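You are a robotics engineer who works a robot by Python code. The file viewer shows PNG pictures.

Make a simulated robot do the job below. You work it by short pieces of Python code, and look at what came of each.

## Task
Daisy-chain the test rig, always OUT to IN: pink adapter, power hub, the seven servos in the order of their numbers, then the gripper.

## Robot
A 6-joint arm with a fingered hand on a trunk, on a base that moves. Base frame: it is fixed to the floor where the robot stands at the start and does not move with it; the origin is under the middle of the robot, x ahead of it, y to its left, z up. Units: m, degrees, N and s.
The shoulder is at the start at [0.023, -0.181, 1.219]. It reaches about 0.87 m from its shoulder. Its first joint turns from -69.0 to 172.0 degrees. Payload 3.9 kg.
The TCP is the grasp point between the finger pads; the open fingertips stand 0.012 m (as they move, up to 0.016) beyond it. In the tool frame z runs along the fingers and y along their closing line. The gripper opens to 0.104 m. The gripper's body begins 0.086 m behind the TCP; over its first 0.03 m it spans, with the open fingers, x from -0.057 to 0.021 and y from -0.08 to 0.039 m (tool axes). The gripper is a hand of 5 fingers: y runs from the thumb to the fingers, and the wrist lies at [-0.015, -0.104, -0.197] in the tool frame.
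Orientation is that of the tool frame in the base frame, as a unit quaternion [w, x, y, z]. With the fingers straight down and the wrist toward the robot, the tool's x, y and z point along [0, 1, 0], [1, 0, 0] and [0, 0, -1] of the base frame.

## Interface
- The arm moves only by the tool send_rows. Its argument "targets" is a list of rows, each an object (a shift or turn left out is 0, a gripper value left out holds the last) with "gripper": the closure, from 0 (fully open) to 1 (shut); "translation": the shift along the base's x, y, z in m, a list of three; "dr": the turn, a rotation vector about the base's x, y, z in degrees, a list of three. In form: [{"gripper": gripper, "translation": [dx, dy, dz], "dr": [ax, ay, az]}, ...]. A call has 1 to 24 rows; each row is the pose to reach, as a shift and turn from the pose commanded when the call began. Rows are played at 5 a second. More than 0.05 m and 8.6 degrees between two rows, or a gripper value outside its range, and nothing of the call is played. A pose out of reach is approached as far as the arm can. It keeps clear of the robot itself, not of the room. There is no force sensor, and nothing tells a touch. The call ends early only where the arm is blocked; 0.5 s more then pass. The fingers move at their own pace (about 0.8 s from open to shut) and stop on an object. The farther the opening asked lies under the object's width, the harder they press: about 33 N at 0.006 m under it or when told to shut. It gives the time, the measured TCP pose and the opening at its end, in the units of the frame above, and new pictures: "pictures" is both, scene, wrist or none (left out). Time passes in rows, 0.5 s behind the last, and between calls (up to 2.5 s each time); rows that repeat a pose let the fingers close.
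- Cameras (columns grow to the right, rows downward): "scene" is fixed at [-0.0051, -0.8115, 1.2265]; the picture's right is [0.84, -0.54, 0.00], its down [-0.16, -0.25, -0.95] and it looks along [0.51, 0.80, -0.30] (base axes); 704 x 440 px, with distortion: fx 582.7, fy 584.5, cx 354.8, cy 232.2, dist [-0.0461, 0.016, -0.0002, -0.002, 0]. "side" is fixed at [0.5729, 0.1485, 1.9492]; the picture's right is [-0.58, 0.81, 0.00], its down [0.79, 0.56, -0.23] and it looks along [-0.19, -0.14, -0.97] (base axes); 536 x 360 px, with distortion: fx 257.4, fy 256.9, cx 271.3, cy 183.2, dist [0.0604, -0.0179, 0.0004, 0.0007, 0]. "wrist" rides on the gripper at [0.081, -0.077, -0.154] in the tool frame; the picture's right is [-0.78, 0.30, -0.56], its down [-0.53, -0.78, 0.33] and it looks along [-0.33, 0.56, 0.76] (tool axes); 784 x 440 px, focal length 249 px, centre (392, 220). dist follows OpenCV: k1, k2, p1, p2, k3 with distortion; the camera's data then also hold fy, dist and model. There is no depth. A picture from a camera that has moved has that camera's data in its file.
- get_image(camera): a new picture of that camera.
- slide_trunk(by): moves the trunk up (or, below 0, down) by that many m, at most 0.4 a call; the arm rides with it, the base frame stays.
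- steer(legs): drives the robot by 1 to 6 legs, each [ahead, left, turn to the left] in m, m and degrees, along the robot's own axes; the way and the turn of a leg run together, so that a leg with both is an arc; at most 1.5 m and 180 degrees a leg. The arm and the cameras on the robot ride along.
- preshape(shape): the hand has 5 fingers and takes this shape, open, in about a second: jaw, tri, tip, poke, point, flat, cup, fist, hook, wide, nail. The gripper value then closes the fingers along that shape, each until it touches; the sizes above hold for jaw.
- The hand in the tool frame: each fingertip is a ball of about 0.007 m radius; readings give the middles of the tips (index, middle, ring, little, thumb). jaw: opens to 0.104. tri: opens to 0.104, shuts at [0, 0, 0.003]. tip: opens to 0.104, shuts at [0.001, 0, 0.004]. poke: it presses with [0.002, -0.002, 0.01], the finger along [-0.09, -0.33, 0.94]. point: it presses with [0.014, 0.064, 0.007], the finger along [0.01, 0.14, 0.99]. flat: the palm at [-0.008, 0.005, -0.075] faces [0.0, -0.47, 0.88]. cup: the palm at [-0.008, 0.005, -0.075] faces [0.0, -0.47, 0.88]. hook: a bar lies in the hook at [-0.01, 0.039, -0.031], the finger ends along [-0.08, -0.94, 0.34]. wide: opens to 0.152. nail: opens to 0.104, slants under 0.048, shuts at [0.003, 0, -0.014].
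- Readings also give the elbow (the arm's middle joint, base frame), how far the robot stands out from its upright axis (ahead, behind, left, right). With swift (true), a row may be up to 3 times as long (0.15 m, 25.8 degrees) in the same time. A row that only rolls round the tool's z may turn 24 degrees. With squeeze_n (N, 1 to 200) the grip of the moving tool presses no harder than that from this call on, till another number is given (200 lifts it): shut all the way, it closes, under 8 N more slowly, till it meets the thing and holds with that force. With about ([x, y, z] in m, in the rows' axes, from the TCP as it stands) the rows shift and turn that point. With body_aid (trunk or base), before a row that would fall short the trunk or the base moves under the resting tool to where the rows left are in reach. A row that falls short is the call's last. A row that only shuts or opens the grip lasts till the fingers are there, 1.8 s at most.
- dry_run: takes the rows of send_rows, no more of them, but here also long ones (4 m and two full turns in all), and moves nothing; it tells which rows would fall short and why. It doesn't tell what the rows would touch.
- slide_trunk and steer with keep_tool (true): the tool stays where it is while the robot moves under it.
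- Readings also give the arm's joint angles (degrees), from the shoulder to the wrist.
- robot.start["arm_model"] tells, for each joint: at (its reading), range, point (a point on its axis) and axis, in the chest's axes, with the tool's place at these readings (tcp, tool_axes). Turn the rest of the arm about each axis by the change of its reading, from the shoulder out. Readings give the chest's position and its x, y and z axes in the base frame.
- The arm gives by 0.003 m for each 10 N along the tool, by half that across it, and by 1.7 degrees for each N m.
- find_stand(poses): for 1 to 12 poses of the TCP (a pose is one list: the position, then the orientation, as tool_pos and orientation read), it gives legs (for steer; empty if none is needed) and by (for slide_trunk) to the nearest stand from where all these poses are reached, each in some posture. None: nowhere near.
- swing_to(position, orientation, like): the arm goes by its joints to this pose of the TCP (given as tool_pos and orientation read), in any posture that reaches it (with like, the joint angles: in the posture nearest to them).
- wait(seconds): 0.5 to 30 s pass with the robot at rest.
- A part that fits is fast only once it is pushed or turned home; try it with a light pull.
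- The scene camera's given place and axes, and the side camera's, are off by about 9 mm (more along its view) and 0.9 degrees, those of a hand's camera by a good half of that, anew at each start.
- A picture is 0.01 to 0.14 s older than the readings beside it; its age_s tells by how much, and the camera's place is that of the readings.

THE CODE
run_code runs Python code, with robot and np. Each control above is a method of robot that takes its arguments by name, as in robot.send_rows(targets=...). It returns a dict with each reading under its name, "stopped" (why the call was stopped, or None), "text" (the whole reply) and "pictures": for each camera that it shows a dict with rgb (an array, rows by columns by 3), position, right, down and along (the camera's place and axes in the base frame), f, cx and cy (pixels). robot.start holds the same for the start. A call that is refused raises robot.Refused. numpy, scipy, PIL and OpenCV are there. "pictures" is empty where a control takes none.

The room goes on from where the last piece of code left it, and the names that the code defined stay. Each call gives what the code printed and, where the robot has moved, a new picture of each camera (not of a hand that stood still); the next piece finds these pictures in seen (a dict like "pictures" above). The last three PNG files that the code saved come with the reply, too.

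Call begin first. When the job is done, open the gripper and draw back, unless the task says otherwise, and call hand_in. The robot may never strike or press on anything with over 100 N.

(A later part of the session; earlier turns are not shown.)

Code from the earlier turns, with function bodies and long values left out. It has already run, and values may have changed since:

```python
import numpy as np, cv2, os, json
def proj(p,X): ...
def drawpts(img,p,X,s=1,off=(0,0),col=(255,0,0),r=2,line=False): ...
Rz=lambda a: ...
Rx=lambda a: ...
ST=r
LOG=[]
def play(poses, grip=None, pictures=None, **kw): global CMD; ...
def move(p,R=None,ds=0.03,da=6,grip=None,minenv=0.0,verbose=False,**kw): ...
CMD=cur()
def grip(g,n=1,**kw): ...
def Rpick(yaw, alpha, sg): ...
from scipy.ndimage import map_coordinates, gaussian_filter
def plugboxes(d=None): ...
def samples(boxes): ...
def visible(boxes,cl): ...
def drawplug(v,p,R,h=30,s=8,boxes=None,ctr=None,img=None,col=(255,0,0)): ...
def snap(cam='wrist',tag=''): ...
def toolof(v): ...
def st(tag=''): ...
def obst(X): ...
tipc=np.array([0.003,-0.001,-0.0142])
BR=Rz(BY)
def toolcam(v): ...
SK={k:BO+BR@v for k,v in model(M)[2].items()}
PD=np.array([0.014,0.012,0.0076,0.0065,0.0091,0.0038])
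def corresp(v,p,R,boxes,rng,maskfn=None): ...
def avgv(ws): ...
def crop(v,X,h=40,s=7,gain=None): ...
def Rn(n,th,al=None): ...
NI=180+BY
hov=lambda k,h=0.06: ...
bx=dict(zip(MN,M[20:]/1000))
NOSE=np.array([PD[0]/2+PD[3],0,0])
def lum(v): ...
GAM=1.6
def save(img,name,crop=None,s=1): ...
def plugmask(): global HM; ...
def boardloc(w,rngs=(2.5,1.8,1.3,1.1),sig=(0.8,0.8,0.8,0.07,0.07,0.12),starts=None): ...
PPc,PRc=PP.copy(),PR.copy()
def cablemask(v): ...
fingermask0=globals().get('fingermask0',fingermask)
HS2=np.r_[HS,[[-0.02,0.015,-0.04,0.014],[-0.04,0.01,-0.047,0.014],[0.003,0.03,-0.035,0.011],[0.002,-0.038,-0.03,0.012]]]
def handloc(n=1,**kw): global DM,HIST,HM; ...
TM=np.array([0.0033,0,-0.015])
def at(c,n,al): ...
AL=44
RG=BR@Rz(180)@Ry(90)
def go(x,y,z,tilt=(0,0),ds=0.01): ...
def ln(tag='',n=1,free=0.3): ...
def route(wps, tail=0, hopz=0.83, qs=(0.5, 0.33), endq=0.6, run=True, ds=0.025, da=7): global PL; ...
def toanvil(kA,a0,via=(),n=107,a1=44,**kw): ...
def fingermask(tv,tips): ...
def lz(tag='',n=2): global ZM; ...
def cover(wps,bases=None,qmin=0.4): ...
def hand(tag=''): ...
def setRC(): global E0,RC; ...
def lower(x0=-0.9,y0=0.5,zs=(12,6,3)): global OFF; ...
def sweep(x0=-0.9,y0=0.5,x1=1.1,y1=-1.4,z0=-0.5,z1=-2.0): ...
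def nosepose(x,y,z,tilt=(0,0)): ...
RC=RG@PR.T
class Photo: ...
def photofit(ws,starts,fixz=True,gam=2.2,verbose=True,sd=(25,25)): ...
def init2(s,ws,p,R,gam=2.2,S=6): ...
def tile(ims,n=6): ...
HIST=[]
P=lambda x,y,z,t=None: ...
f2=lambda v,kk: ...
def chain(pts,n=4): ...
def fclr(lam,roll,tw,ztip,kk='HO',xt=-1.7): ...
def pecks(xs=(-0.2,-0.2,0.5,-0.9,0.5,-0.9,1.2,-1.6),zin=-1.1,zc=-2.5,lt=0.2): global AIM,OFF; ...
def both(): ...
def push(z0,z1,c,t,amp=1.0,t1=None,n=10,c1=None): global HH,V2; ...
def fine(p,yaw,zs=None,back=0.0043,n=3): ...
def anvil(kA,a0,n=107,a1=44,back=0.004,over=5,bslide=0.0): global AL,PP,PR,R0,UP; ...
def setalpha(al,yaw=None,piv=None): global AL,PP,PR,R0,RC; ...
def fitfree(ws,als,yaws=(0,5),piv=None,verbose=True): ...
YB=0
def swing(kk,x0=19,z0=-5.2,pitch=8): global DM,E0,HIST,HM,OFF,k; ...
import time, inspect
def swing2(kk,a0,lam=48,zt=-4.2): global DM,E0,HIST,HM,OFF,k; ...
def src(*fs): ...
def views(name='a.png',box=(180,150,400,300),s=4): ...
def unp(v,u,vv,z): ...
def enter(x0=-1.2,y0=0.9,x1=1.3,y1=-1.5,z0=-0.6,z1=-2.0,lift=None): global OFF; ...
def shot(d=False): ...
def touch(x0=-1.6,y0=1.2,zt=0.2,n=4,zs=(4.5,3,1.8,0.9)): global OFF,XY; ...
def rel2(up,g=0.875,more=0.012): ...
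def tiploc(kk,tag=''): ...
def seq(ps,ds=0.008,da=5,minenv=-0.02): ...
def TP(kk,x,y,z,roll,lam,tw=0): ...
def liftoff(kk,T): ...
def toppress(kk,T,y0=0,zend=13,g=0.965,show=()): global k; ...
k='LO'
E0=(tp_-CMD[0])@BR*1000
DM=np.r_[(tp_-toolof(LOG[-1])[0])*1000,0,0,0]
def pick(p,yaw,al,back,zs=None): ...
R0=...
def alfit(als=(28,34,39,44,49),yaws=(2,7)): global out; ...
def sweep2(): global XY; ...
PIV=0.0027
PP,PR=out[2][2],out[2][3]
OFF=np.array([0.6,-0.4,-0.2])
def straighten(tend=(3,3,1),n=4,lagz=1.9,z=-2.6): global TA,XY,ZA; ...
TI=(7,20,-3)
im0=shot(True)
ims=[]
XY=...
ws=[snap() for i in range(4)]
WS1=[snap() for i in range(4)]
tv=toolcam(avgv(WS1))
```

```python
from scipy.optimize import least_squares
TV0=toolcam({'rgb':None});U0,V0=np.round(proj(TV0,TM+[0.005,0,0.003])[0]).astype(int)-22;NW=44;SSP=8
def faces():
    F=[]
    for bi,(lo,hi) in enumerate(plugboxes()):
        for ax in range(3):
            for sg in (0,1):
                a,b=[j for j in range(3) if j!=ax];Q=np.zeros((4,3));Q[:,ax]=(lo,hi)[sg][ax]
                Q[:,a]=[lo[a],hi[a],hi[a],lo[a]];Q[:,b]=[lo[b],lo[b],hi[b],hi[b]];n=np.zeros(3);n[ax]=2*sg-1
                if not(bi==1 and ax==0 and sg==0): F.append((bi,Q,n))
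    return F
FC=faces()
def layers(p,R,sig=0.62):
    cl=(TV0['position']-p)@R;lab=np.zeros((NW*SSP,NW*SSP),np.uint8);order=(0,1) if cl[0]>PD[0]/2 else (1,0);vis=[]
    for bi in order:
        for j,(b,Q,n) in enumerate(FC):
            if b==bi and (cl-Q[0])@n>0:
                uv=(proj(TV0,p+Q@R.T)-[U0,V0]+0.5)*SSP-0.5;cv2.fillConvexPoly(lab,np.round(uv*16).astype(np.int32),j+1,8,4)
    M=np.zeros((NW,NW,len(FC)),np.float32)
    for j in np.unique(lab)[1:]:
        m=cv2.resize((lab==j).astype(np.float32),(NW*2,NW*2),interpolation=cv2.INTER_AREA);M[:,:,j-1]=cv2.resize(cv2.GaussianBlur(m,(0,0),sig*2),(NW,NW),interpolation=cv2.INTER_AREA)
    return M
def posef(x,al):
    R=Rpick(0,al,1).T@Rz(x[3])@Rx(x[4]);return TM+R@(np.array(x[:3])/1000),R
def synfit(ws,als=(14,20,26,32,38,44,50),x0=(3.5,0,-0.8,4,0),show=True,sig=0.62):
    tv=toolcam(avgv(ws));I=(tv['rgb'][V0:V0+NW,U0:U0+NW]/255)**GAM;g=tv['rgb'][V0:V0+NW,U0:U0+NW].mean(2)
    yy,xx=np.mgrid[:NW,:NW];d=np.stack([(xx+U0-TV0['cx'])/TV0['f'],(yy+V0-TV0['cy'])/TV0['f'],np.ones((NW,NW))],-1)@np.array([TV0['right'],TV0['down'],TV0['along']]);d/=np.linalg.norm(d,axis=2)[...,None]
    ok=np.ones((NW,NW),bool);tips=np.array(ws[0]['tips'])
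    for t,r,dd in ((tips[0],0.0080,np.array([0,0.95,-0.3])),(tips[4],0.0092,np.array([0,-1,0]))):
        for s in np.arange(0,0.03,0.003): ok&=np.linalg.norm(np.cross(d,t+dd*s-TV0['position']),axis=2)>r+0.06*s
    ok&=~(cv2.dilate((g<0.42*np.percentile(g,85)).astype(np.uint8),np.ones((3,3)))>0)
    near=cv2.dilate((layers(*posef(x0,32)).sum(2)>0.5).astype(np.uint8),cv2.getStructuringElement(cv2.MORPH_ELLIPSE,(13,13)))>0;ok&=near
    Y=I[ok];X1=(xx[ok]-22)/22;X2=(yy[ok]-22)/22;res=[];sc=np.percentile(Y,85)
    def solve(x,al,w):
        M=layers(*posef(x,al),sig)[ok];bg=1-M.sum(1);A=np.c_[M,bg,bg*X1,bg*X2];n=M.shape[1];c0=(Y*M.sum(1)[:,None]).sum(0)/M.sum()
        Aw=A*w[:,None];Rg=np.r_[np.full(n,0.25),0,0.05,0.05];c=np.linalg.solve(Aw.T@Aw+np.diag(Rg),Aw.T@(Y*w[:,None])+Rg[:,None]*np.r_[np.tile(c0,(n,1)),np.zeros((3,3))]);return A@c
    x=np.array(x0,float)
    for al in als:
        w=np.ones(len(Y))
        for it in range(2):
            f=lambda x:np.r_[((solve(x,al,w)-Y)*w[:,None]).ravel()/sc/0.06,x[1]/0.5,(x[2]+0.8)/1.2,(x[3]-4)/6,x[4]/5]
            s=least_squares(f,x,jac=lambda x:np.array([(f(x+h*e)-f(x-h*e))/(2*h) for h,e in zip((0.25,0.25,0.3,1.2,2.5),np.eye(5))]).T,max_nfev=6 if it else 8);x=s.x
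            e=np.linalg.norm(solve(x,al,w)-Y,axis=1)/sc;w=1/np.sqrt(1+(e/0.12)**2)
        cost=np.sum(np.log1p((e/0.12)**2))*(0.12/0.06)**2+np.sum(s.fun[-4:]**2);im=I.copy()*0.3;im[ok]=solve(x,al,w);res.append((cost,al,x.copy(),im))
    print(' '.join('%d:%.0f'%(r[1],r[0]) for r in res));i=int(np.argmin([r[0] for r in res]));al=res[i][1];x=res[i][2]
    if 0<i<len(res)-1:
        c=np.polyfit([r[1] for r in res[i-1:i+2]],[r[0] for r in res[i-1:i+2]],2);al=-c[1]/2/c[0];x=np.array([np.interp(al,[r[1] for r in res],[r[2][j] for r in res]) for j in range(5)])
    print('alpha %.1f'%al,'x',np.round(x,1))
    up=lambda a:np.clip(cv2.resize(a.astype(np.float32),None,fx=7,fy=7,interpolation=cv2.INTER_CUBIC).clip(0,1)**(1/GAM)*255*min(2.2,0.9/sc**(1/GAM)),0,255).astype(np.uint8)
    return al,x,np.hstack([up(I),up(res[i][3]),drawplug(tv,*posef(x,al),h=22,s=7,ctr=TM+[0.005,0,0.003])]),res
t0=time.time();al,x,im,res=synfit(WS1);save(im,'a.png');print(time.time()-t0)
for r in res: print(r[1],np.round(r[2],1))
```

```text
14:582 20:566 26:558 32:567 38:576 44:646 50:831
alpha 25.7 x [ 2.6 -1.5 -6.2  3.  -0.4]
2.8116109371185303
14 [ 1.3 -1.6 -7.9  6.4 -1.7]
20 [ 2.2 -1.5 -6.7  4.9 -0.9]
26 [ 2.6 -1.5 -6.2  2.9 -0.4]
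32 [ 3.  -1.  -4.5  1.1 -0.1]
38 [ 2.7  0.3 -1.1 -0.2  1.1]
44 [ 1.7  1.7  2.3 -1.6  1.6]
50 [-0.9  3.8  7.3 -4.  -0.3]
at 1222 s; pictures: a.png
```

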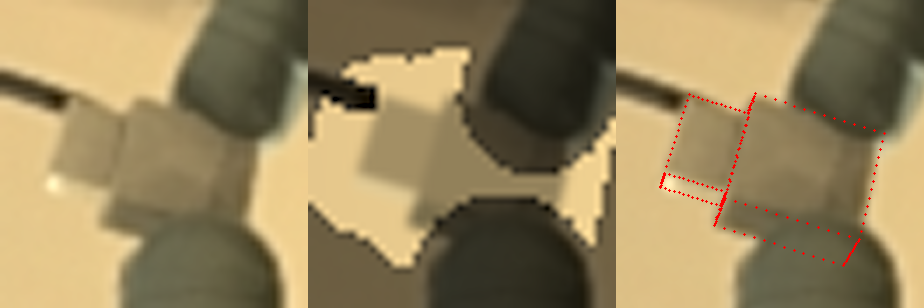

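```python
def layers(p,R,sig=0.62,er=0.0):
    cl=(TV0['position']-p)@R;lab=np.zeros((NW*SSP,NW*SSP),np.uint8);order=(0,1) if cl[0]>PD[0]/2 else (1,0)
    for bi in order:
        for j,(b,Q,n) in enumerate(FC):
            if b==bi and (cl-Q[0])@n>0:
                uv=(proj(TV0,p+Q@R.T)-[U0,V0]+0.5)*SSP-0.5;cv2.fillConvexPoly(lab,np.round(uv*16).astype(np.int32),j+1,8,4)
    M=np.zeros((NW,NW,len(FC)),np.float32)
    for j in np.unique(lab)[1:]:
        m=cv2.resize((lab==j).astype(np.float32),(NW*2,NW*2),interpolation=cv2.INTER_AREA);M[:,:,j-1]=cv2.resize(cv2.GaussianBlur(m,(0,0),max(0.2,sig)*2),(NW,NW),interpolation=cv2.INTER_AREA)
    if er:
        T=M.sum(2).clip(1e-6,1);M*=(T**(np.exp(er)-1))[...,None]
    return M
def synfit(ws,als=(14,20,26,32,38,44,50),x0=(3.5,0,-0.8,4,0,0.3),sig=0.55,gam=1.0,verbose=False):
    tv=toolcam(avgv(ws));rgb=tv['rgb'][V0:V0+NW,U0:U0+NW];I=(rgb/255)**gam;g=rgb.mean(2);yy,xx=np.mgrid[:NW,:NW]
    rg=gaussian_filter(rgb[...,0],0.6)/gaussian_filter(rgb[...,1]+1e-3,0.6);g85=np.percentile(g,85)
    fin=((rg<1.06)&(g<0.62*g85))|(g<0.42*g85);ok=~(cv2.dilate(fin.astype(np.uint8),np.ones((3,3)))>0)
    near=cv2.dilate((layers(*posef(x0,32)).sum(2)>0.5).astype(np.uint8),cv2.getStructuringElement(cv2.MORPH_ELLIPSE,(11,11)))>0;ok&=near
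    Y=I[ok];X1=(xx[ok]-22)/22;X2=(yy[ok]-22)/22;res=[];sc=np.percentile(Y,85);K=0.05
    def solve(x,al,w):
        M=layers(*posef(x,al),sig,x[5])[ok];bg=1-M.sum(1);c0=(Y*M.sum(1)[:,None]).sum(0)/M.sum();T=M[:,5]*np.clip((X1-0.25)*5,0,1);A=np.c_[M,bg,bg*X1,bg*X2,T];n=M.shape[1]
        Aw=A*w[:,None];Rg=np.r_[np.full(n,0.25),0,0.05,0.05,0.3];c=np.linalg.solve(Aw.T@Aw+np.diag(Rg),Aw.T@(Y*w[:,None])+Rg[:,None]*np.r_[np.tile(c0,(n,1)),np.zeros((4,3))]);return A@c
    x=np.array(x0,float)
    for al in als:
        w=np.ones(len(Y))
        for it in range(3):
            f=lambda x:np.r_[((solve(x,al,w)-Y)*w[:,None]).ravel()/sc/0.08,x[1]/0.5,(x[2]+0.8)/1.0,(x[3]-4)/6,x[4]/5,(x[5]-0.3)/0.4]
            s=least_squares(f,x,jac=lambda x:np.array([(f(x+h*e)-f(x-h*e))/(2*h) for h,e in zip((0.25,0.25,0.3,1.2,2.5,0.1),np.eye(6))]).T,max_nfev=5);x=s.x
            e=np.linalg.norm(solve(x,al,w)-Y,axis=1)/sc;w=1/np.sqrt(1+(e/0.1)**2)
        cost=np.sum(np.log1p((e/0.1)**2))*(0.1/0.08)**2+np.sum(s.fun[-5:]**2);im=I.copy()*0.3;im[ok]=solve(x,al,w);res.append((cost,al,x.copy(),im))
        if verbose: print(al,round(cost),np.round(x,1))
    i=int(np.argmin([r[0] for r in res]));al=res[i][1];x=res[i][2]
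    if 0<i<len(res)-1:
        c=np.polyfit([r[1] for r in res[i-1:i+2]],[r[0] for r in res[i-1:i+2]],2);al=-c[1]/2/c[0];x=np.array([np.interp(al,[r[1] for r in res],[r[2][j] for r in res]) for j in range(6)])
    print(' '.join('%d:%.0f'%(r[1],r[0]) for r in res),'| alpha %.1f'%al,'x',np.round(x,1))
    up=lambda a:np.clip(cv2.resize(a.astype(np.float32),None,fx=7,fy=7,interpolation=cv2.INTER_CUBIC).clip(0,1)**(1/gam)*255*min(2.2,0.9/sc**(1/gam)),0,255).astype(np.uint8)
    return al,x,np.hstack([up(I),up(res[i][3]),drawplug(tv,*posef(x,al),h=22,s=7,ctr=TM+[0.005,0,0.003])])
al,x,im=synfit(WS1,verbose=True);ims=[im]
# earlier snapshots: hover over HO (success) and first hover over 1O
def findlog(xy,z,n=3,wmin=0.006):
    return [i for i,l in enumerate(LOG) if 'tool' in l and l.get('f',0)<300 and np.linalg.norm(l['tool'][0]+l['tool'][1]@tipc-np.r_[xy,z])<0.003]
for kk in ('HO','1O'):
    ii=findlog(hov(kk,0.05)[:2],hov(kk,0.05)[2]);ii=[i for i in ii if i>len(LOG)-420];print(kk,ii)
    if ii: a_,x_,im=synfit([LOG[i] for i in ii[-3:]],verbose=True);ims.append(im)
save(np.vstack(ims),'a.png')
```

```text
14 296 [ 2.6 -0.3 -3.6  6.1  5.3  1.2]
20 305 [ 2.8 -0.7 -3.7  5.6  4.7  1. ]
26 304 [ 3.  -0.3 -2.5  4.1  4.9  0.9]
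32 312 [ 3.  -0.4 -1.9  3.9  5.2  0.7]
38 319 [ 2.9 -0.6 -1.6  2.8  4.8  0.1]
44 339 [ 2.3  0.2  0.4  2.1  4.4 -0.1]
50 403 [ 1.6  0.2  1.2  1.3  3.1 -0.7]
14:296 20:305 26:304 32:312 38:319 44:339 50:403 | alpha 14.0 x [ 2.6 -0.3 -3.6  6.1  5.3  1.2]
HO [701, 702, 703, 704, 705]
14 508 [ 3.8  0.2 -2.7  8.1  7.   1.6]
20 455 [ 3.9 -0.3 -2.5 10.2  7.3  1.5]
26 431 [ 4.  -0.4 -2.4  8.6  5.9  1.2]
32 403 [ 4.1 -0.2 -1.8  6.6  5.7  1. ]
38 389 [ 4.3 -0.3 -1.6  5.2  4.1  0.9]
44 399 [ 4.4 -0.2 -0.7  4.   2.8  0.6]
50 407 [ 5.3 -0.6 -1.1  1.8  0.5  0.6]
14:508 20:455 26:431 32:403 38:389 44:399 50:407 | alpha 38.4 x [ 4.3 -0.3 -1.6  5.1  4.   0.9]
1O [833, 834, 835, 836, 837]
14 678 [ 3.2 -0.3 -3.6  9.2  7.2  1.7]
20 701 [ 3.4 -1.2 -3.7 11.8  8.3  1.6]
26 722 [ 3.6 -1.2 -3.  11.4  8.8  1.6]
32 693 [ 4.1 -0.7 -2.6  7.6  7.8  1.6]
38 689 [ 4.1 -0.4 -1.9  4.7 10.2  1. ]
44 658 [ 3.8 -0.3 -1.   4.4 10.3  0.9]
50 642 [ 3.4 -0.5 -1.   3.6  7.8  0.7]
14:678 20:701 26:722 32:693 38:689 44:658 50:642 | alpha 50.0 x [ 3.4 -0.5 -1.   3.6  7.8  0.7]
at 1222 s; pictures: a.png
```

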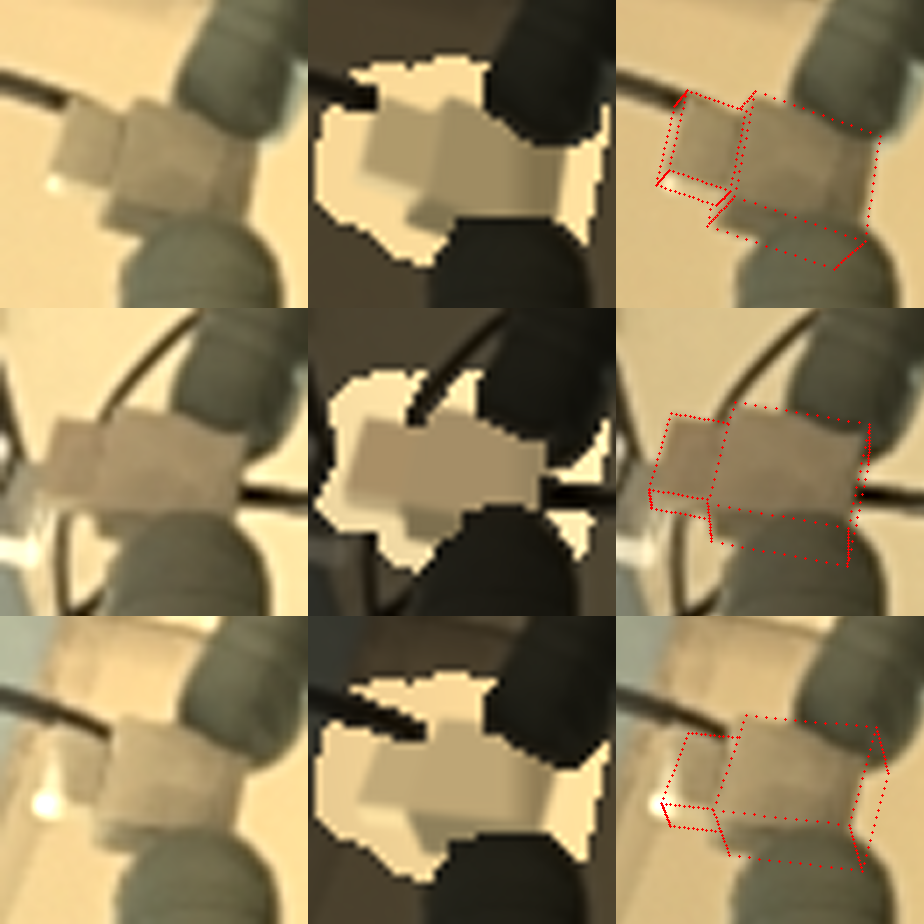

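```python
s_=inspect.getsource(synfit).replace("np.full(n,0.25)","np.full(n,RGF)").replace("x[1]/0.5,(x[2]+0.8)/1.0,(x[3]-4)/6,x[4]/5,(x[5]-0.3)/0.4","x[1]/0.3,(x[2]+1.0)/0.5,(x[3]-4.5)/2,(x[4]-3)/2.5,(x[5]-0.8)/0.12").replace("(3.5,0,-0.8,4,0,0.3)","(3.5,0,-1.0,4.5,3,0.8)")
RGF=25;SRC_synfit=s_;exec(s_)
ims=[]
for ws in (WS1,LOG[703:706],LOG[835:838]):
    al,x,im=synfit(ws,verbose=True);ims.append(im)
save(np.vstack(ims),'a.png')
```

```text
14 465 [ 2.8 -0.1 -3.   2.4 14.7  1.3]
20 458 [ 2.9 -0.2 -2.7  2.3 12.2  1.3]
26 437 [ 3.1 -0.2 -1.9  3.1 10.   1.1]
32 449 [ 3.  -0.2 -1.4  3.   7.3  0.9]
38 479 [ 3.2 -0.3 -1.1  2.3  6.2  1. ]
44 520 [ 3.4 -0.3 -0.8  0.6  5.2  1. ]
50 579 [ 4.1 -0.4 -1.  -2.   3.9  1. ]
14:465 20:458 26:437 32:449 38:479 44:520 50:579 | alpha 26.8 x [ 3.1 -0.2 -1.8  3.1  9.6  1. ]
14 590 [ 3.5  0.4 -2.6  8.6  5.6  1.1]
20 545 [ 3.8  0.2 -2.1  8.9  6.5  1.1]
26 511 [ 4.   0.1 -1.9  7.4  6.9  1. ]
32 483 [ 4.1 -0.  -1.7  5.8  7.5  0.9]
38 470 [ 4.3 -0.1 -1.4  4.4  6.3  0.9]
44 478 [ 4.7 -0.2 -1.   2.7  4.6  0.9]
50 502 [ 5.3 -0.4 -0.9  1.   2.6  0.8]
14:590 20:545 26:511 32:483 38:470 44:478 50:502 | alpha 38.7 x [ 4.4 -0.1 -1.3  4.2  6.1  0.9]
14 862 [ 3.4  0.4 -3.1  5.2  7.4  1.2]
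20 849 [ 4.1  0.4 -2.8  5.5  6.5  1.2]
26 813 [ 4.2  0.2 -2.6  4.7  6.1  1.1]
32 789 [ 4.1 -0.  -2.2  4.4  6.9  1.1]
38 797 [ 4.4 -0.2 -1.6  5.3  7.4  1.1]
44 810 [ 4.3 -0.3 -1.2  4.6  7.5  1.1]
50 836 [ 3.8 -0.4 -0.9  3.3  5.8  1. ]
14:862 20:849 26:813 32:789 38:797 44:810 50:836 | alpha 33.6 x [ 4.2 -0.1 -2.1  4.7  7.1  1.1]
at 1222 s; pictures: a.png
```

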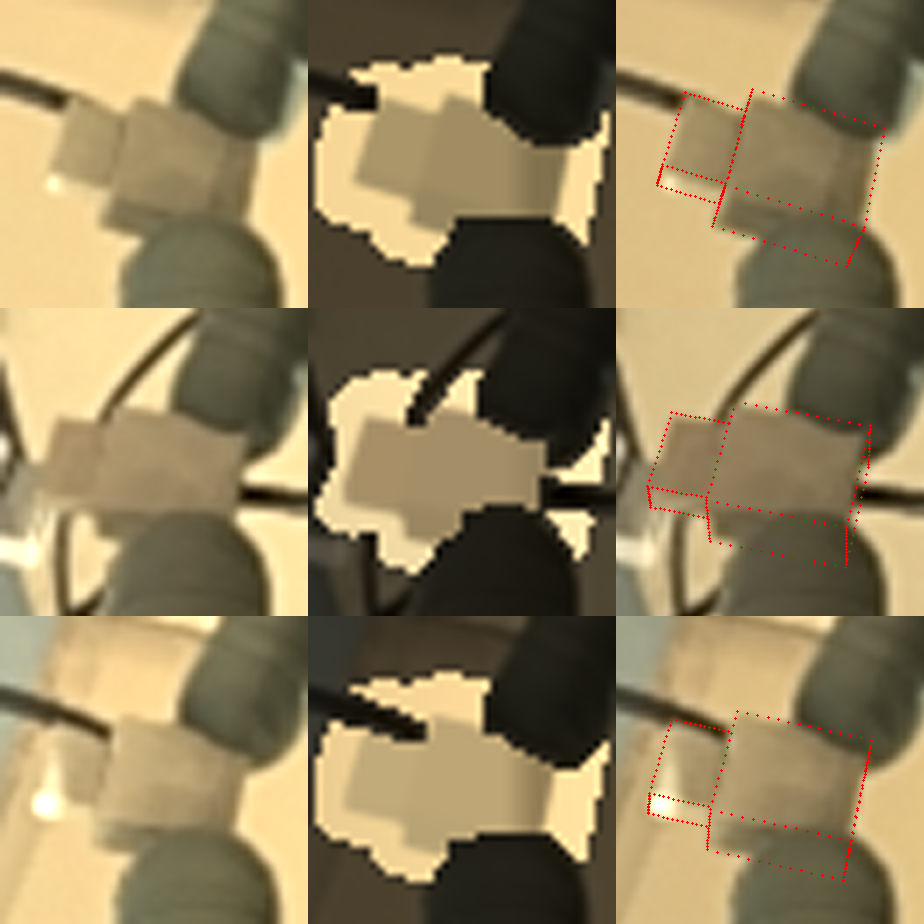

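```python
def anvil2(kA,a0,h0=7.6,n=107,a1=44,over=5,h1=3.3,lag=2.3,xo=0.8):
    A=SK[kA];nn=Rz(n)[:,0];R=Rpick(n,a0,1);c=A-nn*xo/1000;e=np.zeros(3)
    pos=lambda h,al:at(c+[0,0,h/1000]-e,n,al)
    move(*pos(h0+14,a0),ds=0.012,minenv=-0.005)
    if ST['grip_width']<0.0045: raise RuntimeError('grip is poor')
    tp_,tR_,v2=handloc();e=tp_-CMD[0];ims=[crop(v2,tp_+tR_@TM,26,6)[0]]
    move(*pos(h0+4,a0),ds=0.006,minenv=-0.01);tp_,tR_,v2=handloc();e=0.5*(e+tp_-CMD[0])
    play([pos(h0+1.5,a0),pos(h0-0.5,a0)]);grip(1.0,3,squeeze_n=1.6)
    hs=h0-0.8*lag;play([pos(hs,a0)]);he=h1-lag;m=int(max(4,(a1+over-a0)/7))
    for half in (0,1):
        ss=(np.linspace(0,1,m+1)[1:]+half)/2;play([pos(hs+(he-hs)*s,a0+(a1+over-a0)*s) for s in ss]+([pos(he,a1+over*(1-s)) for s in (0.5,1)] if half else []))
        tp_,tR_,v2=handloc();h=(tp_+tR_@TM-A)*1000;lagz=(tp_-CMD[0]-e)[2]*1000;print('tip mid over rim',np.round(h,1),'lag',round(lagz,1),ST['grip_width']);ims.append(crop(v2,tp_+tR_@TM,26,6)[0])
        if not half: he=h1-np.clip(lagz,1,3.5)
    play([pos(he+0.5*min(lagz,3),a1)]);grip(1.0,3,squeeze_n=12)
    move(CMD[0]+[0,0,0.022],ds=0.005,minenv=-0.03);st('lifted');tv=toolcam(avgv([snap(),snap()]))
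    return np.hstack(ims+[crop(tv,TM,26,6)[0]])
toanvil('1O',27,via=[[0.52,0.27,0.93,150,10],[0.52,0.275,0.91,115,-22]])
im=anvil2('1O',27,h0=5.6,h1=2.8);save(im,'a.png')
```

```text
same stand, u 1.3
planned in 0 s
loc e [0.1 1.5 1.2] d [-0.4 -0.2 -1.5  0.   0.   0.1] (45, 53, array([0.12, 0.15, 0.32, 0.1 , 0.09, 0.07]))
loc e [-0.4  1.4  0.6] d [-0.8 -1.1  0.5  0.  -0.   0. ] (46, 55, array([0.1 , 0.15, 0.28, 0.09, 0.1 , 0.06]))
loc e [0.  0.5 5.4] d [-1.1  0.1 -0.4 -0.   0.   0. ] (49, 62, array([0.13, 0.18, 0.31, 0.1 , 0.1 , 0.08]))
tip mid over rim [ 0.4 -1.9  6.6] lag 4.6 0.0079
loc e [0.2 0.  7.1] d [-1.  -0.9 -0.3 -0.  -0.   0.1] (55, 69, array([0.13, 0.17, 0.3 , 0.1 , 0.09, 0.08]))
tip mid over rim [ 0.6 -2.3  5.5] lag 6.2 0.0082
lifted dp [-0.7  1.4  2. ] w 0.0069 [0.0028, 0.0113, -0.0131] [0.0015, -0.0123, -0.0159]
at 1238 s; pictures: scene, wrist, side, a.png
```

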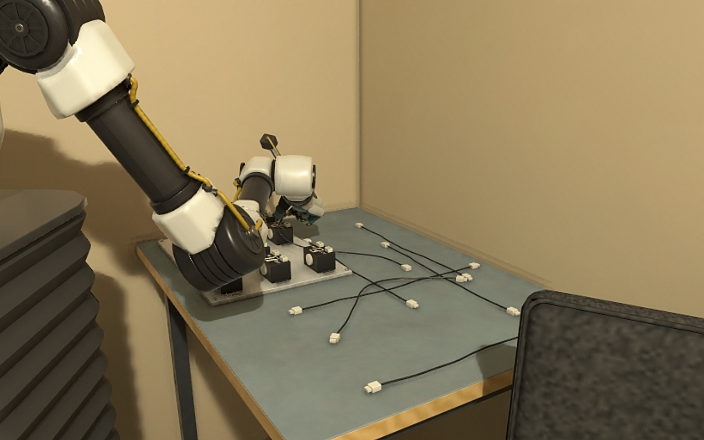

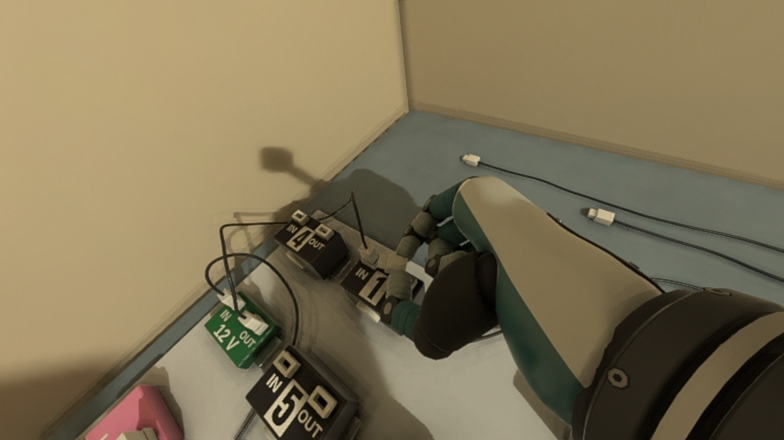

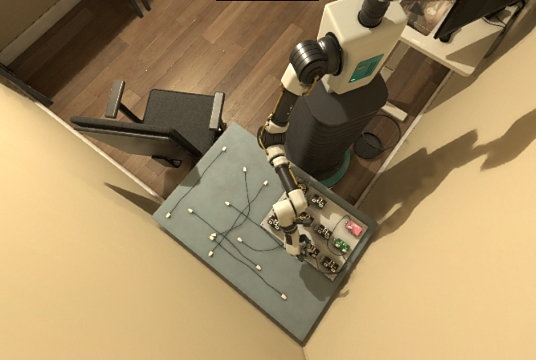

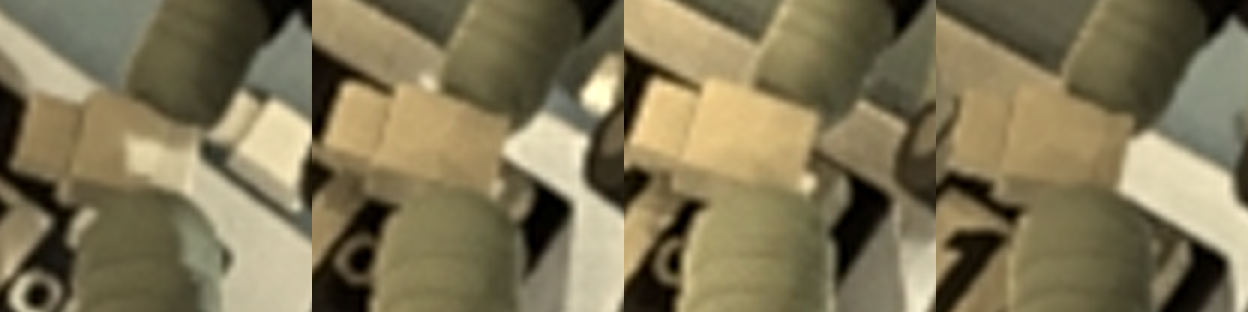

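```python
def wallfit(kk,via=(),h=0.075,**kw):
    global PP,PR,R0,AL,RC,PIV,XS
    route(list(via)+[[*(hov(kk,h)+[0,-0.01,0]),NI,55],[*hov(kk,0.0),NI,28],[*hov(kk,-0.008),NI,50]],tail=2,**{'hopz':0.86,'endq':0.75,**kw});st('hover')
    return refit()
def refit():
    global PP,PR,R0,AL,RC,PIV,XS
    al,XS,im=synfit([snap() for i in range(4)]);AL=al;R0=Rpick(0,al,1).T;x=XS.copy();x[4]=min(x[4],4.5);PP,PR=posef(x,al);PIV=x[0]/1000;RC=Rz(YB)@RG@PR.T;return im
im=wallfit('1O',via=[[0.52,0.275,0.91,115,-30],[0.52,0.275,0.93,150,5]]);save(im,'a.png',s=1.4)
for lam in (48,52,55,58):
    for ro in (0,7):
        p_,R_=TP('1O',0,0,13,ro,lam);d=obst(p_+HS2[:,:3]@R_.T)-HS2[:,3];print(lam,ro,np.round(d[:4]*1000))
```

```text
same stand, u 0.95
planned in 0 s
hover dp [-1.8  1.5  1.9] w 0.0069 [0.0028, 0.0113, -0.0131] [0.0015, -0.0123, -0.0159]
14:499 20:476 26:435 32:421 38:440 44:478 50:520 | alpha 31.6 x [ 3.6 -0.5 -1.5  4.5 11.8  1.1]
48 0 [23. 55. 69. 56.]
48 7 [15. 45. 59. 50.]
52 0 [13. 46. 62. 50.]
52 7 [ 5. 36. 53. 45.]
55 0 [ 6. 39. 57. 46.]
55 7 [-1. 30. 48. 40.]
58 0 [-1. 33. 52. 41.]
58 7 [-6. 23. 43. 36.]
at 1244 s; pictures: scene, wrist, side, a.png
```

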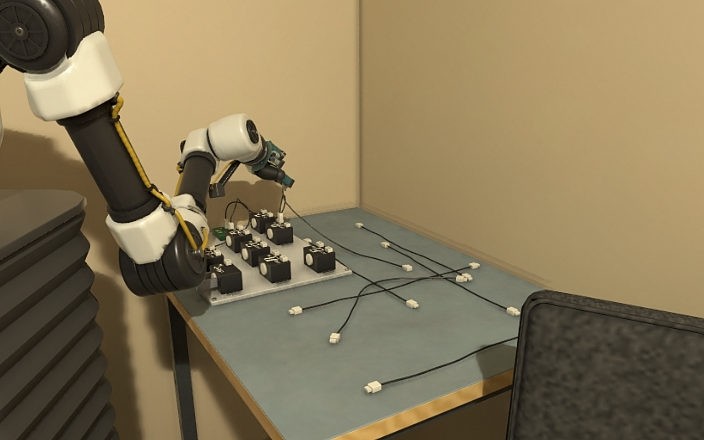

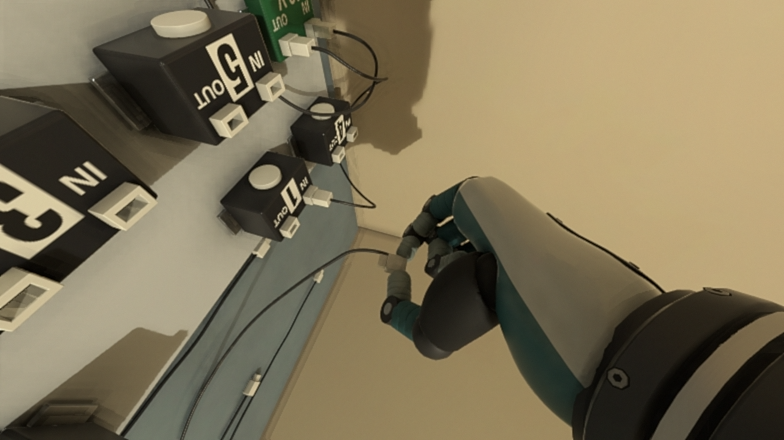

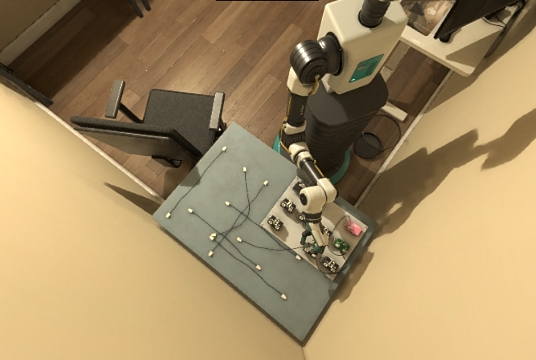

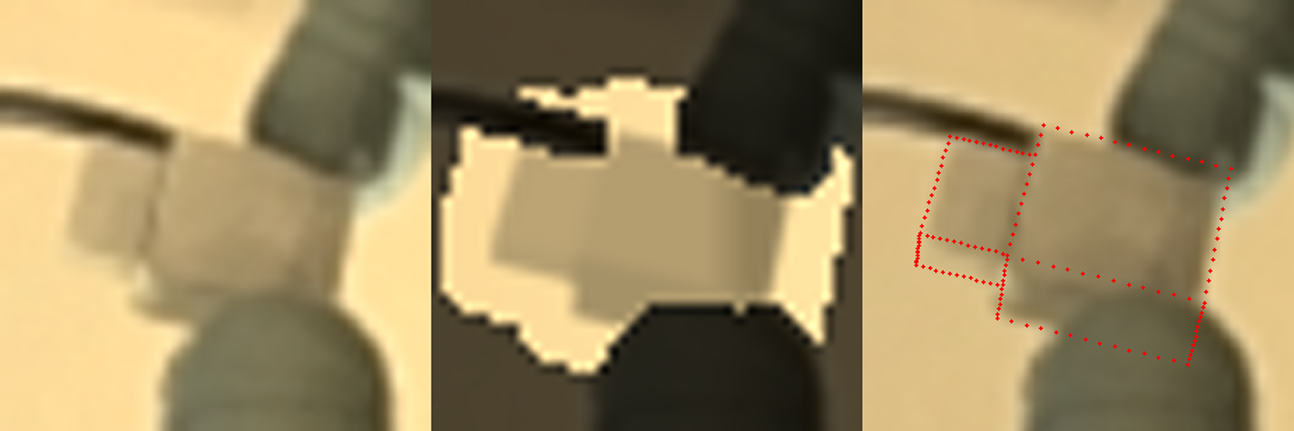

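```python
def setfit(al):
    global PP,PR,R0,AL,RC,PIV,PPc,PRc
    a_,x,im=synfit(LOG[-4:],als=(al,));AL=al;R0=Rpick(0,al,1).T;x[4]=min(x[4],3.5);PP,PR=posef(x,al);PIV=x[0]/1000;RC=Rz(YB)@RG@PR.T;PPc,PRc=PP,PR
setfit(30)
def hq():
    w=avgv([snap() for i in range(2)]);tp,tR,v2,d,info=boardloc(w,rngs=(3,2.2,1.6,1.2),starts=[(0,0,1.3),(0,0,-1.3),(0,1.2,0),(0,-1.2,0)])
    global HQ;HQ=dict(tp=tp,tR=tR,v=v2,lag=(tp-CMD[0])@BR*1000-E0,info=info,d=d);return (tp+tR@(PP+PR@NOSE)-SK[k])@BR*1000
def hpic(draw=True,h=20,s=8):
    m=HQ;p=m['tp']+m['tR']@PP;R=m['tR']@PR;ctr=SK[k]+[0,0,0.005];im,o=crop(m['v'],ctr,h,s)
    if draw:
        im=drawplug(m['v'],p,R,h,s,ctr=ctr,img=im);drawpts(im,m['v'],SK[k]+np.array([[1,1,0],[1,-1,0],[-1,-1,0],[-1,1,0],[1,1,0]])*[bx['hx']/2,bx['hy']/2,0]@BR.T,s,o,(0,255,0),1,True)
    u=proj(m['v'],np.array([ctr,ctr+[0,0,0.01]]));dd=u[1]-u[0];an=np.degrees(np.arctan2(dd[0],-dd[1]))
    return cv2.warpAffine(im,cv2.getRotationMatrix2D((h*s,h*s),an,1),im.shape[:2])
def stepto(c,t=None,n=1,tag=''):
    global AIM,TA
    t=np.array(TA if t is None else t,float);c=np.array(c,float);t0=np.array(TA,float)
    play([nosepose(*(AIM+(c-AIM)*s),tuple(t0+(t-t0)*s)) for s in np.linspace(0,1,n+1)[1:]]);AIM=c;TA=tuple(t);h=hq()
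    print(tag,'aim',np.round(c,1),'hand',np.round(h,2),'lag',np.round(HQ['lag'],1),HQ['info'][0],ST['grip_width']);return h
def descend(kk,x0=-1.4,y0=1.0):
    global k,E0,DM,AIM,TA,HIST,OFF,PPc,PRc
    k=kk;E0=np.zeros(3);OFF=np.zeros(3);go(x0,y0,36,(TI[0]/2,TI[1]/2,TI[2]),ds=0.015);go(x0,y0,18,TI,ds=0.01);tp_,tR_,v2=handloc(2);E0=(tp_-CMD[0])@BR*1000;DM=np.r_[(tp_-toolof(LOG[-1])[0])*1000,0,0,0]
    PPc,PRc=PP,PR;plugmask();AIM=np.array([x0,y0,18.])+E0;TA=TI;h=stepto([x0,y0,9],n=3)
    for z in (5.5,3.2,1.8): h=stepto(AIM+0.8*(np.array([x0,y0,z])-h)*[1,1,1.2],n=1)
    for i in range(3):
        er=np.array([x0,y0,1.7])-h
        if np.abs(er).max()<0.45: break
        h=stepto(AIM+0.7*er)
    return h
TI=(6,20,1);h=descend('1O');save(np.hstack([hpic(),hpic(False)]),'a.png',s=1.5)
```

```text
30:425 | alpha 30.0 x [ 3.6 -0.5 -1.7  4.5 10.7  1.1]
loc e [-0.4  0.1  1.4] d [-1.7 -0.1 -0.8  0.  -0.   0. ] (59, 75, array([0.1 , 0.12, 0.15, 0.08, 0.08, 0.06]))
 aim [-1.4  1.   9. ] hand [-2.04  0.68  7.65] lag [-0.6 -0.3 -1.4] 54 0.0066
 aim [-0.9  1.3  6.9] hand [-2.    0.8   5.79] lag [-1.1 -0.4 -1.2] 54 0.0066
 aim [-0.4  1.4  4.4] hand [-0.67  0.73  3.46] lag [-0.2 -0.7 -1.1] 48 0.0066
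 aim [-1.   1.6  2.9] hand [-1.33  2.03  1.88] lag [-0.3  0.4 -1. ] 47 0.0066
 aim [-1.   0.9  2.7] hand [-1.59  1.87  2.  ] lag [-0.5  1.  -0.8] 52 0.0066
 aim [-0.9  0.3  2.5] hand [-1.4   0.47  2.31] lag [-0.5  0.2 -0.3] 42 0.0066
 aim [-0.9  0.7  2.1] hand [-1.59  0.36  2.29] lag [-0.7 -0.3  0.2] 37 0.0066
at 1250 s; pictures: scene, wrist, side, a.png
```

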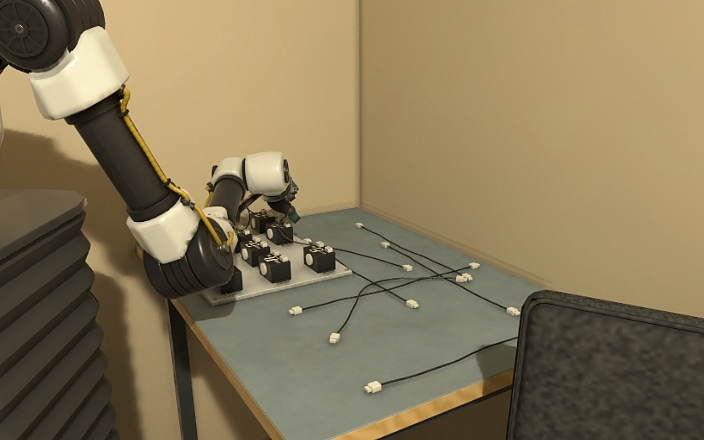

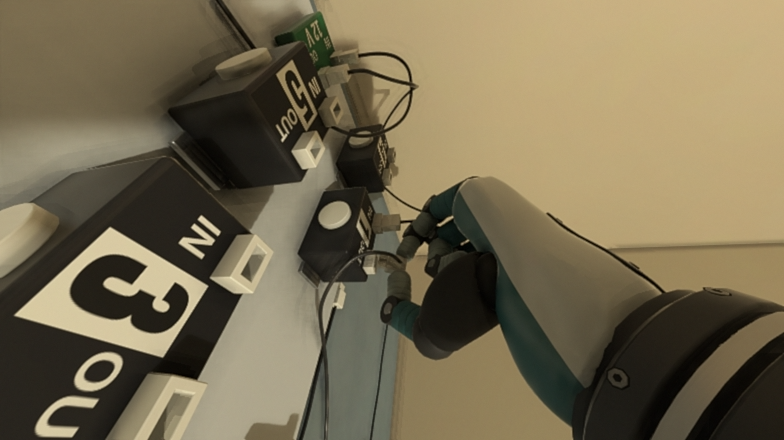

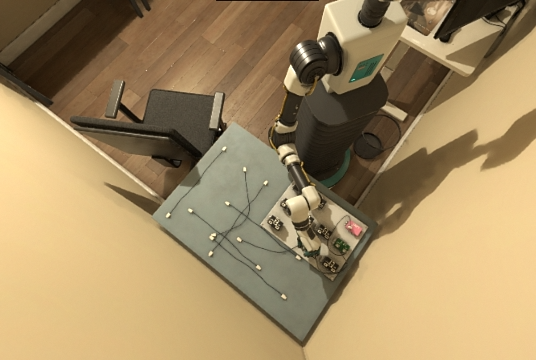

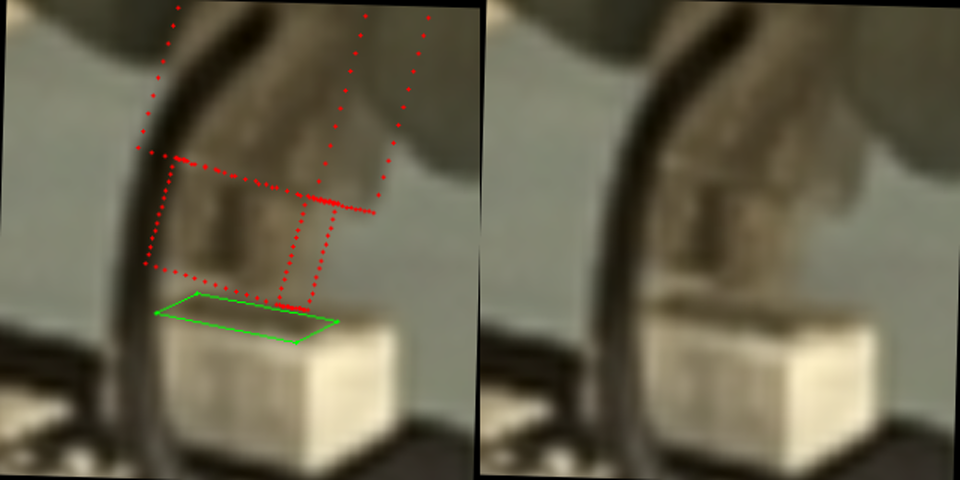

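```python
def ease(h,tg=((-1.2,0.7,0.1),(-0.5,0.2,-0.6),(0.1,-0.2,-1.3),(0.4,-0.4,-2.0))):
    ims=[];lag=h-AIM
    for c in tg:
        c=np.array(c);a=c-lag;h=stepto(a);l2=h-AIM;lag[:2]=0.6*lag[:2]+0.4*l2[:2];lag[2]=lag[2] if c[2]<0 else 0.5*(lag[2]+min(l2[2],lag[2]+0.5));ims.append(np.vstack([hpic(),hpic(False)]))
    return h,np.hstack(ims)
h,im=ease(h);save(im,'a.png')
```

```text
aim [-0.5  1.  -0.1] hand [-0.35  1.65  0.22] lag [0.2 0.7 0.3] 51 0.0066
 aim [-0.2  0.1 -0.9] hand [ 0.04  1.07 -0.9 ] lag [ 0.2  1.  -0.1] 50 0.0066
 aim [ 0.2 -0.6 -1.6] hand [ 0.06  0.86 -1.31] lag [-0.1  1.5  0.2] 50 0.0066
 aim [ 0.5 -1.2 -2.3] hand [ 0.31 -0.32 -1.55] lag [-0.2  0.9  0.7] 47 0.0066
at 1252 s; pictures: scene, wrist, side, a.png
```

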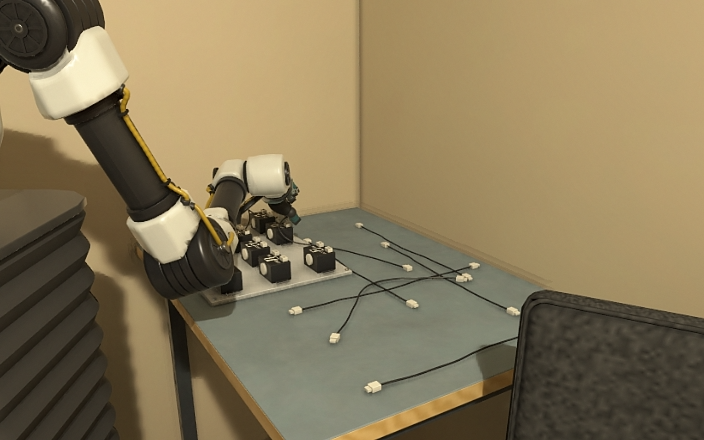

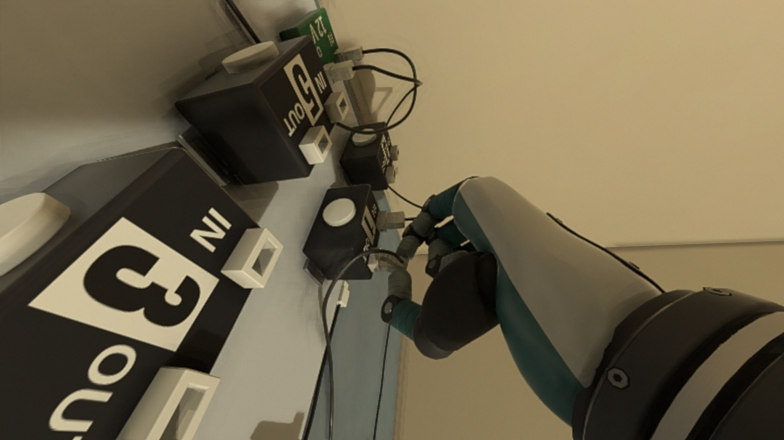

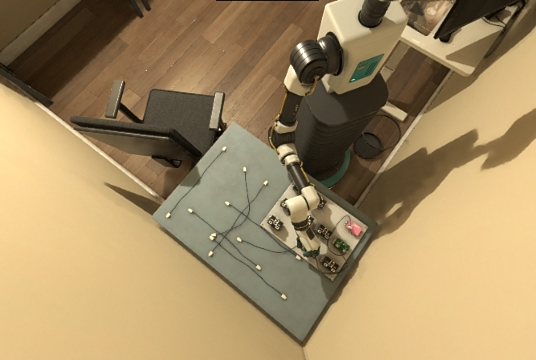

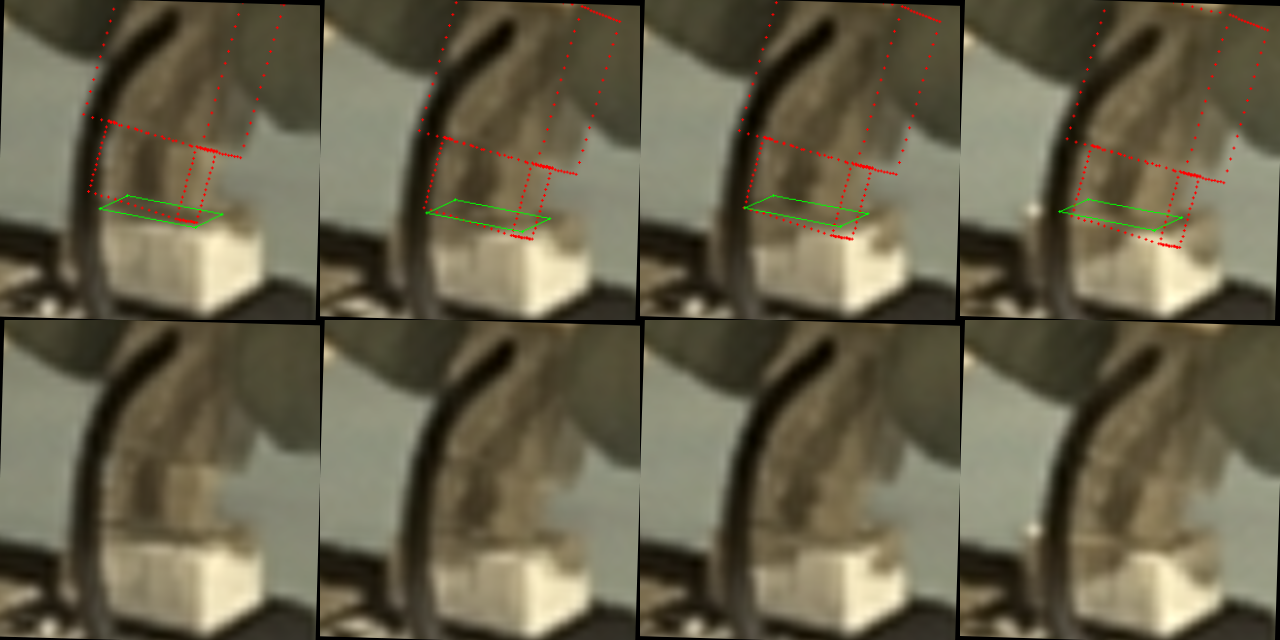

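```python
ims=[]
for d,t in (((0.7,0.3,-0.4),(5,18,1)),((0.6,0.2,-0.4),(4,15,1)),((0,0,-0.4),(3,12,1))):
    h=stepto(AIM+d,t,n=2);ims.append(np.vstack([hpic(),hpic(False),cv2.resize(f2(HQ['v'],k),(320,290))]))
save(np.hstack(ims),'a.png')
```

```text
aim [ 1.2 -0.9 -2.7] hand [-1.97 -0.77 -1.97] lag [-3.1  0.3  0.5] 23 0.0061
 aim [ 1.8 -0.7 -3.1] hand [ 0.88 -0.44 -1.74] lag [-0.9  0.3  1.3] 41 0.0061
 aim [ 1.8 -0.7 -3.5] hand [ 1.89 -0.46 -2.42] lag [0.1 0.3 1. ] 38 0.0061
at 1254 s; pictures: scene, wrist, side, a.png
```

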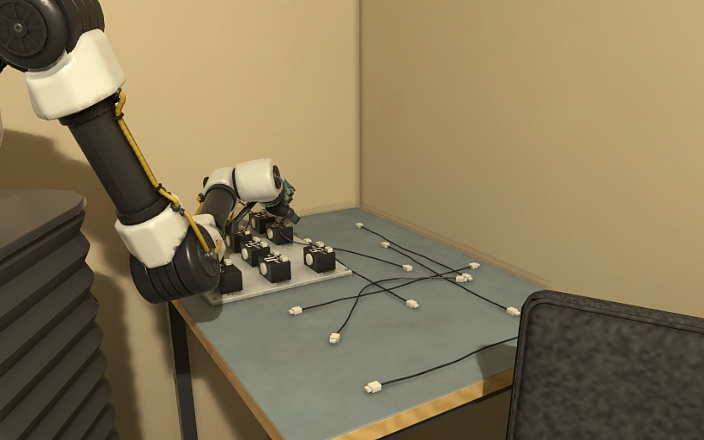

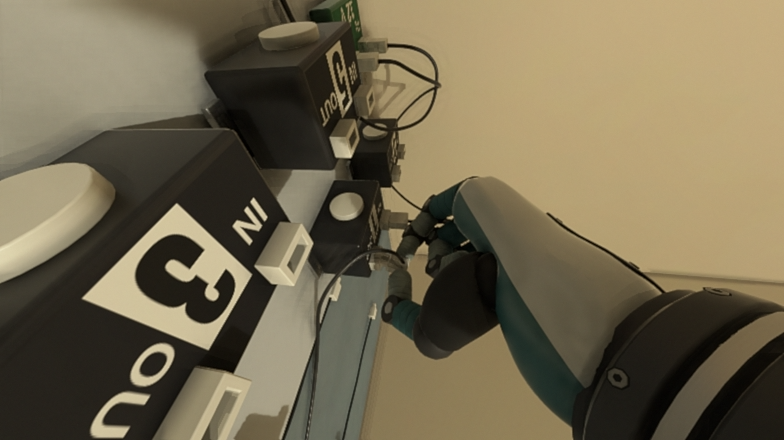

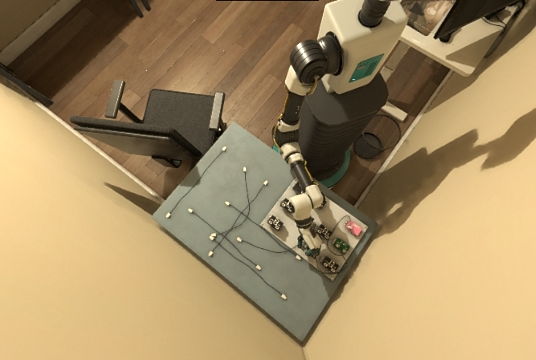

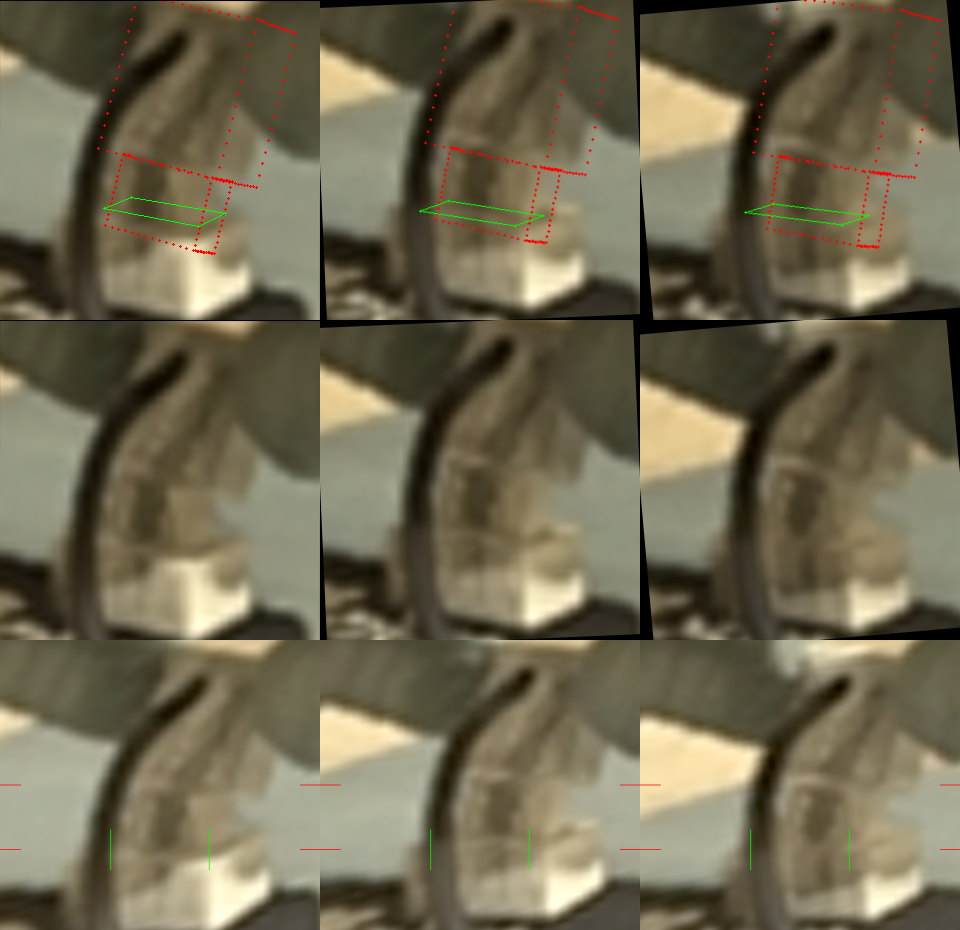

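```python
DM=HQ['d'].copy();DM[3:]=0
ims=[];h=stepto(AIM+[-0.6,0.2,-0.4],(3,9,1.5),n=2);ims.append(np.vstack([hpic(),cv2.resize(f2(HQ['v'],k),(320,290))]))
grip(1.0,2,squeeze_n=7)
for d in ((-1.3,0.3,-0.3),(-1.3,0.2,-0.3),(-0.8,0,-0.2)):
    h=stepto(AIM+d,n=2);ims.append(np.vstack([hpic(),cv2.resize(f2(HQ['v'],k),(320,290))]))
save(np.hstack(ims),'a.png')
```

```text
aim [ 1.2 -0.5 -3.9] hand [ 1.95 -0.07 -2.24] lag [0.7 0.5 1.6] 32 0.0062
 aim [-0.1 -0.2 -4.2] hand [-0.32 -0.58 -2.35] lag [-0.2 -0.3  1.8] 31 0.0068
 aim [-1.4 -0.  -4.5] hand [-0.72  0.36 -2.7 ] lag [0.7 0.4 1.7] 32 0.0068
 aim [-2.2 -0.  -4.7] hand [-2.06 -0.1  -2.63] lag [ 0.1 -0.   2. ] 32 0.0068
at 1258 s; pictures: scene, wrist, side, a.png
```

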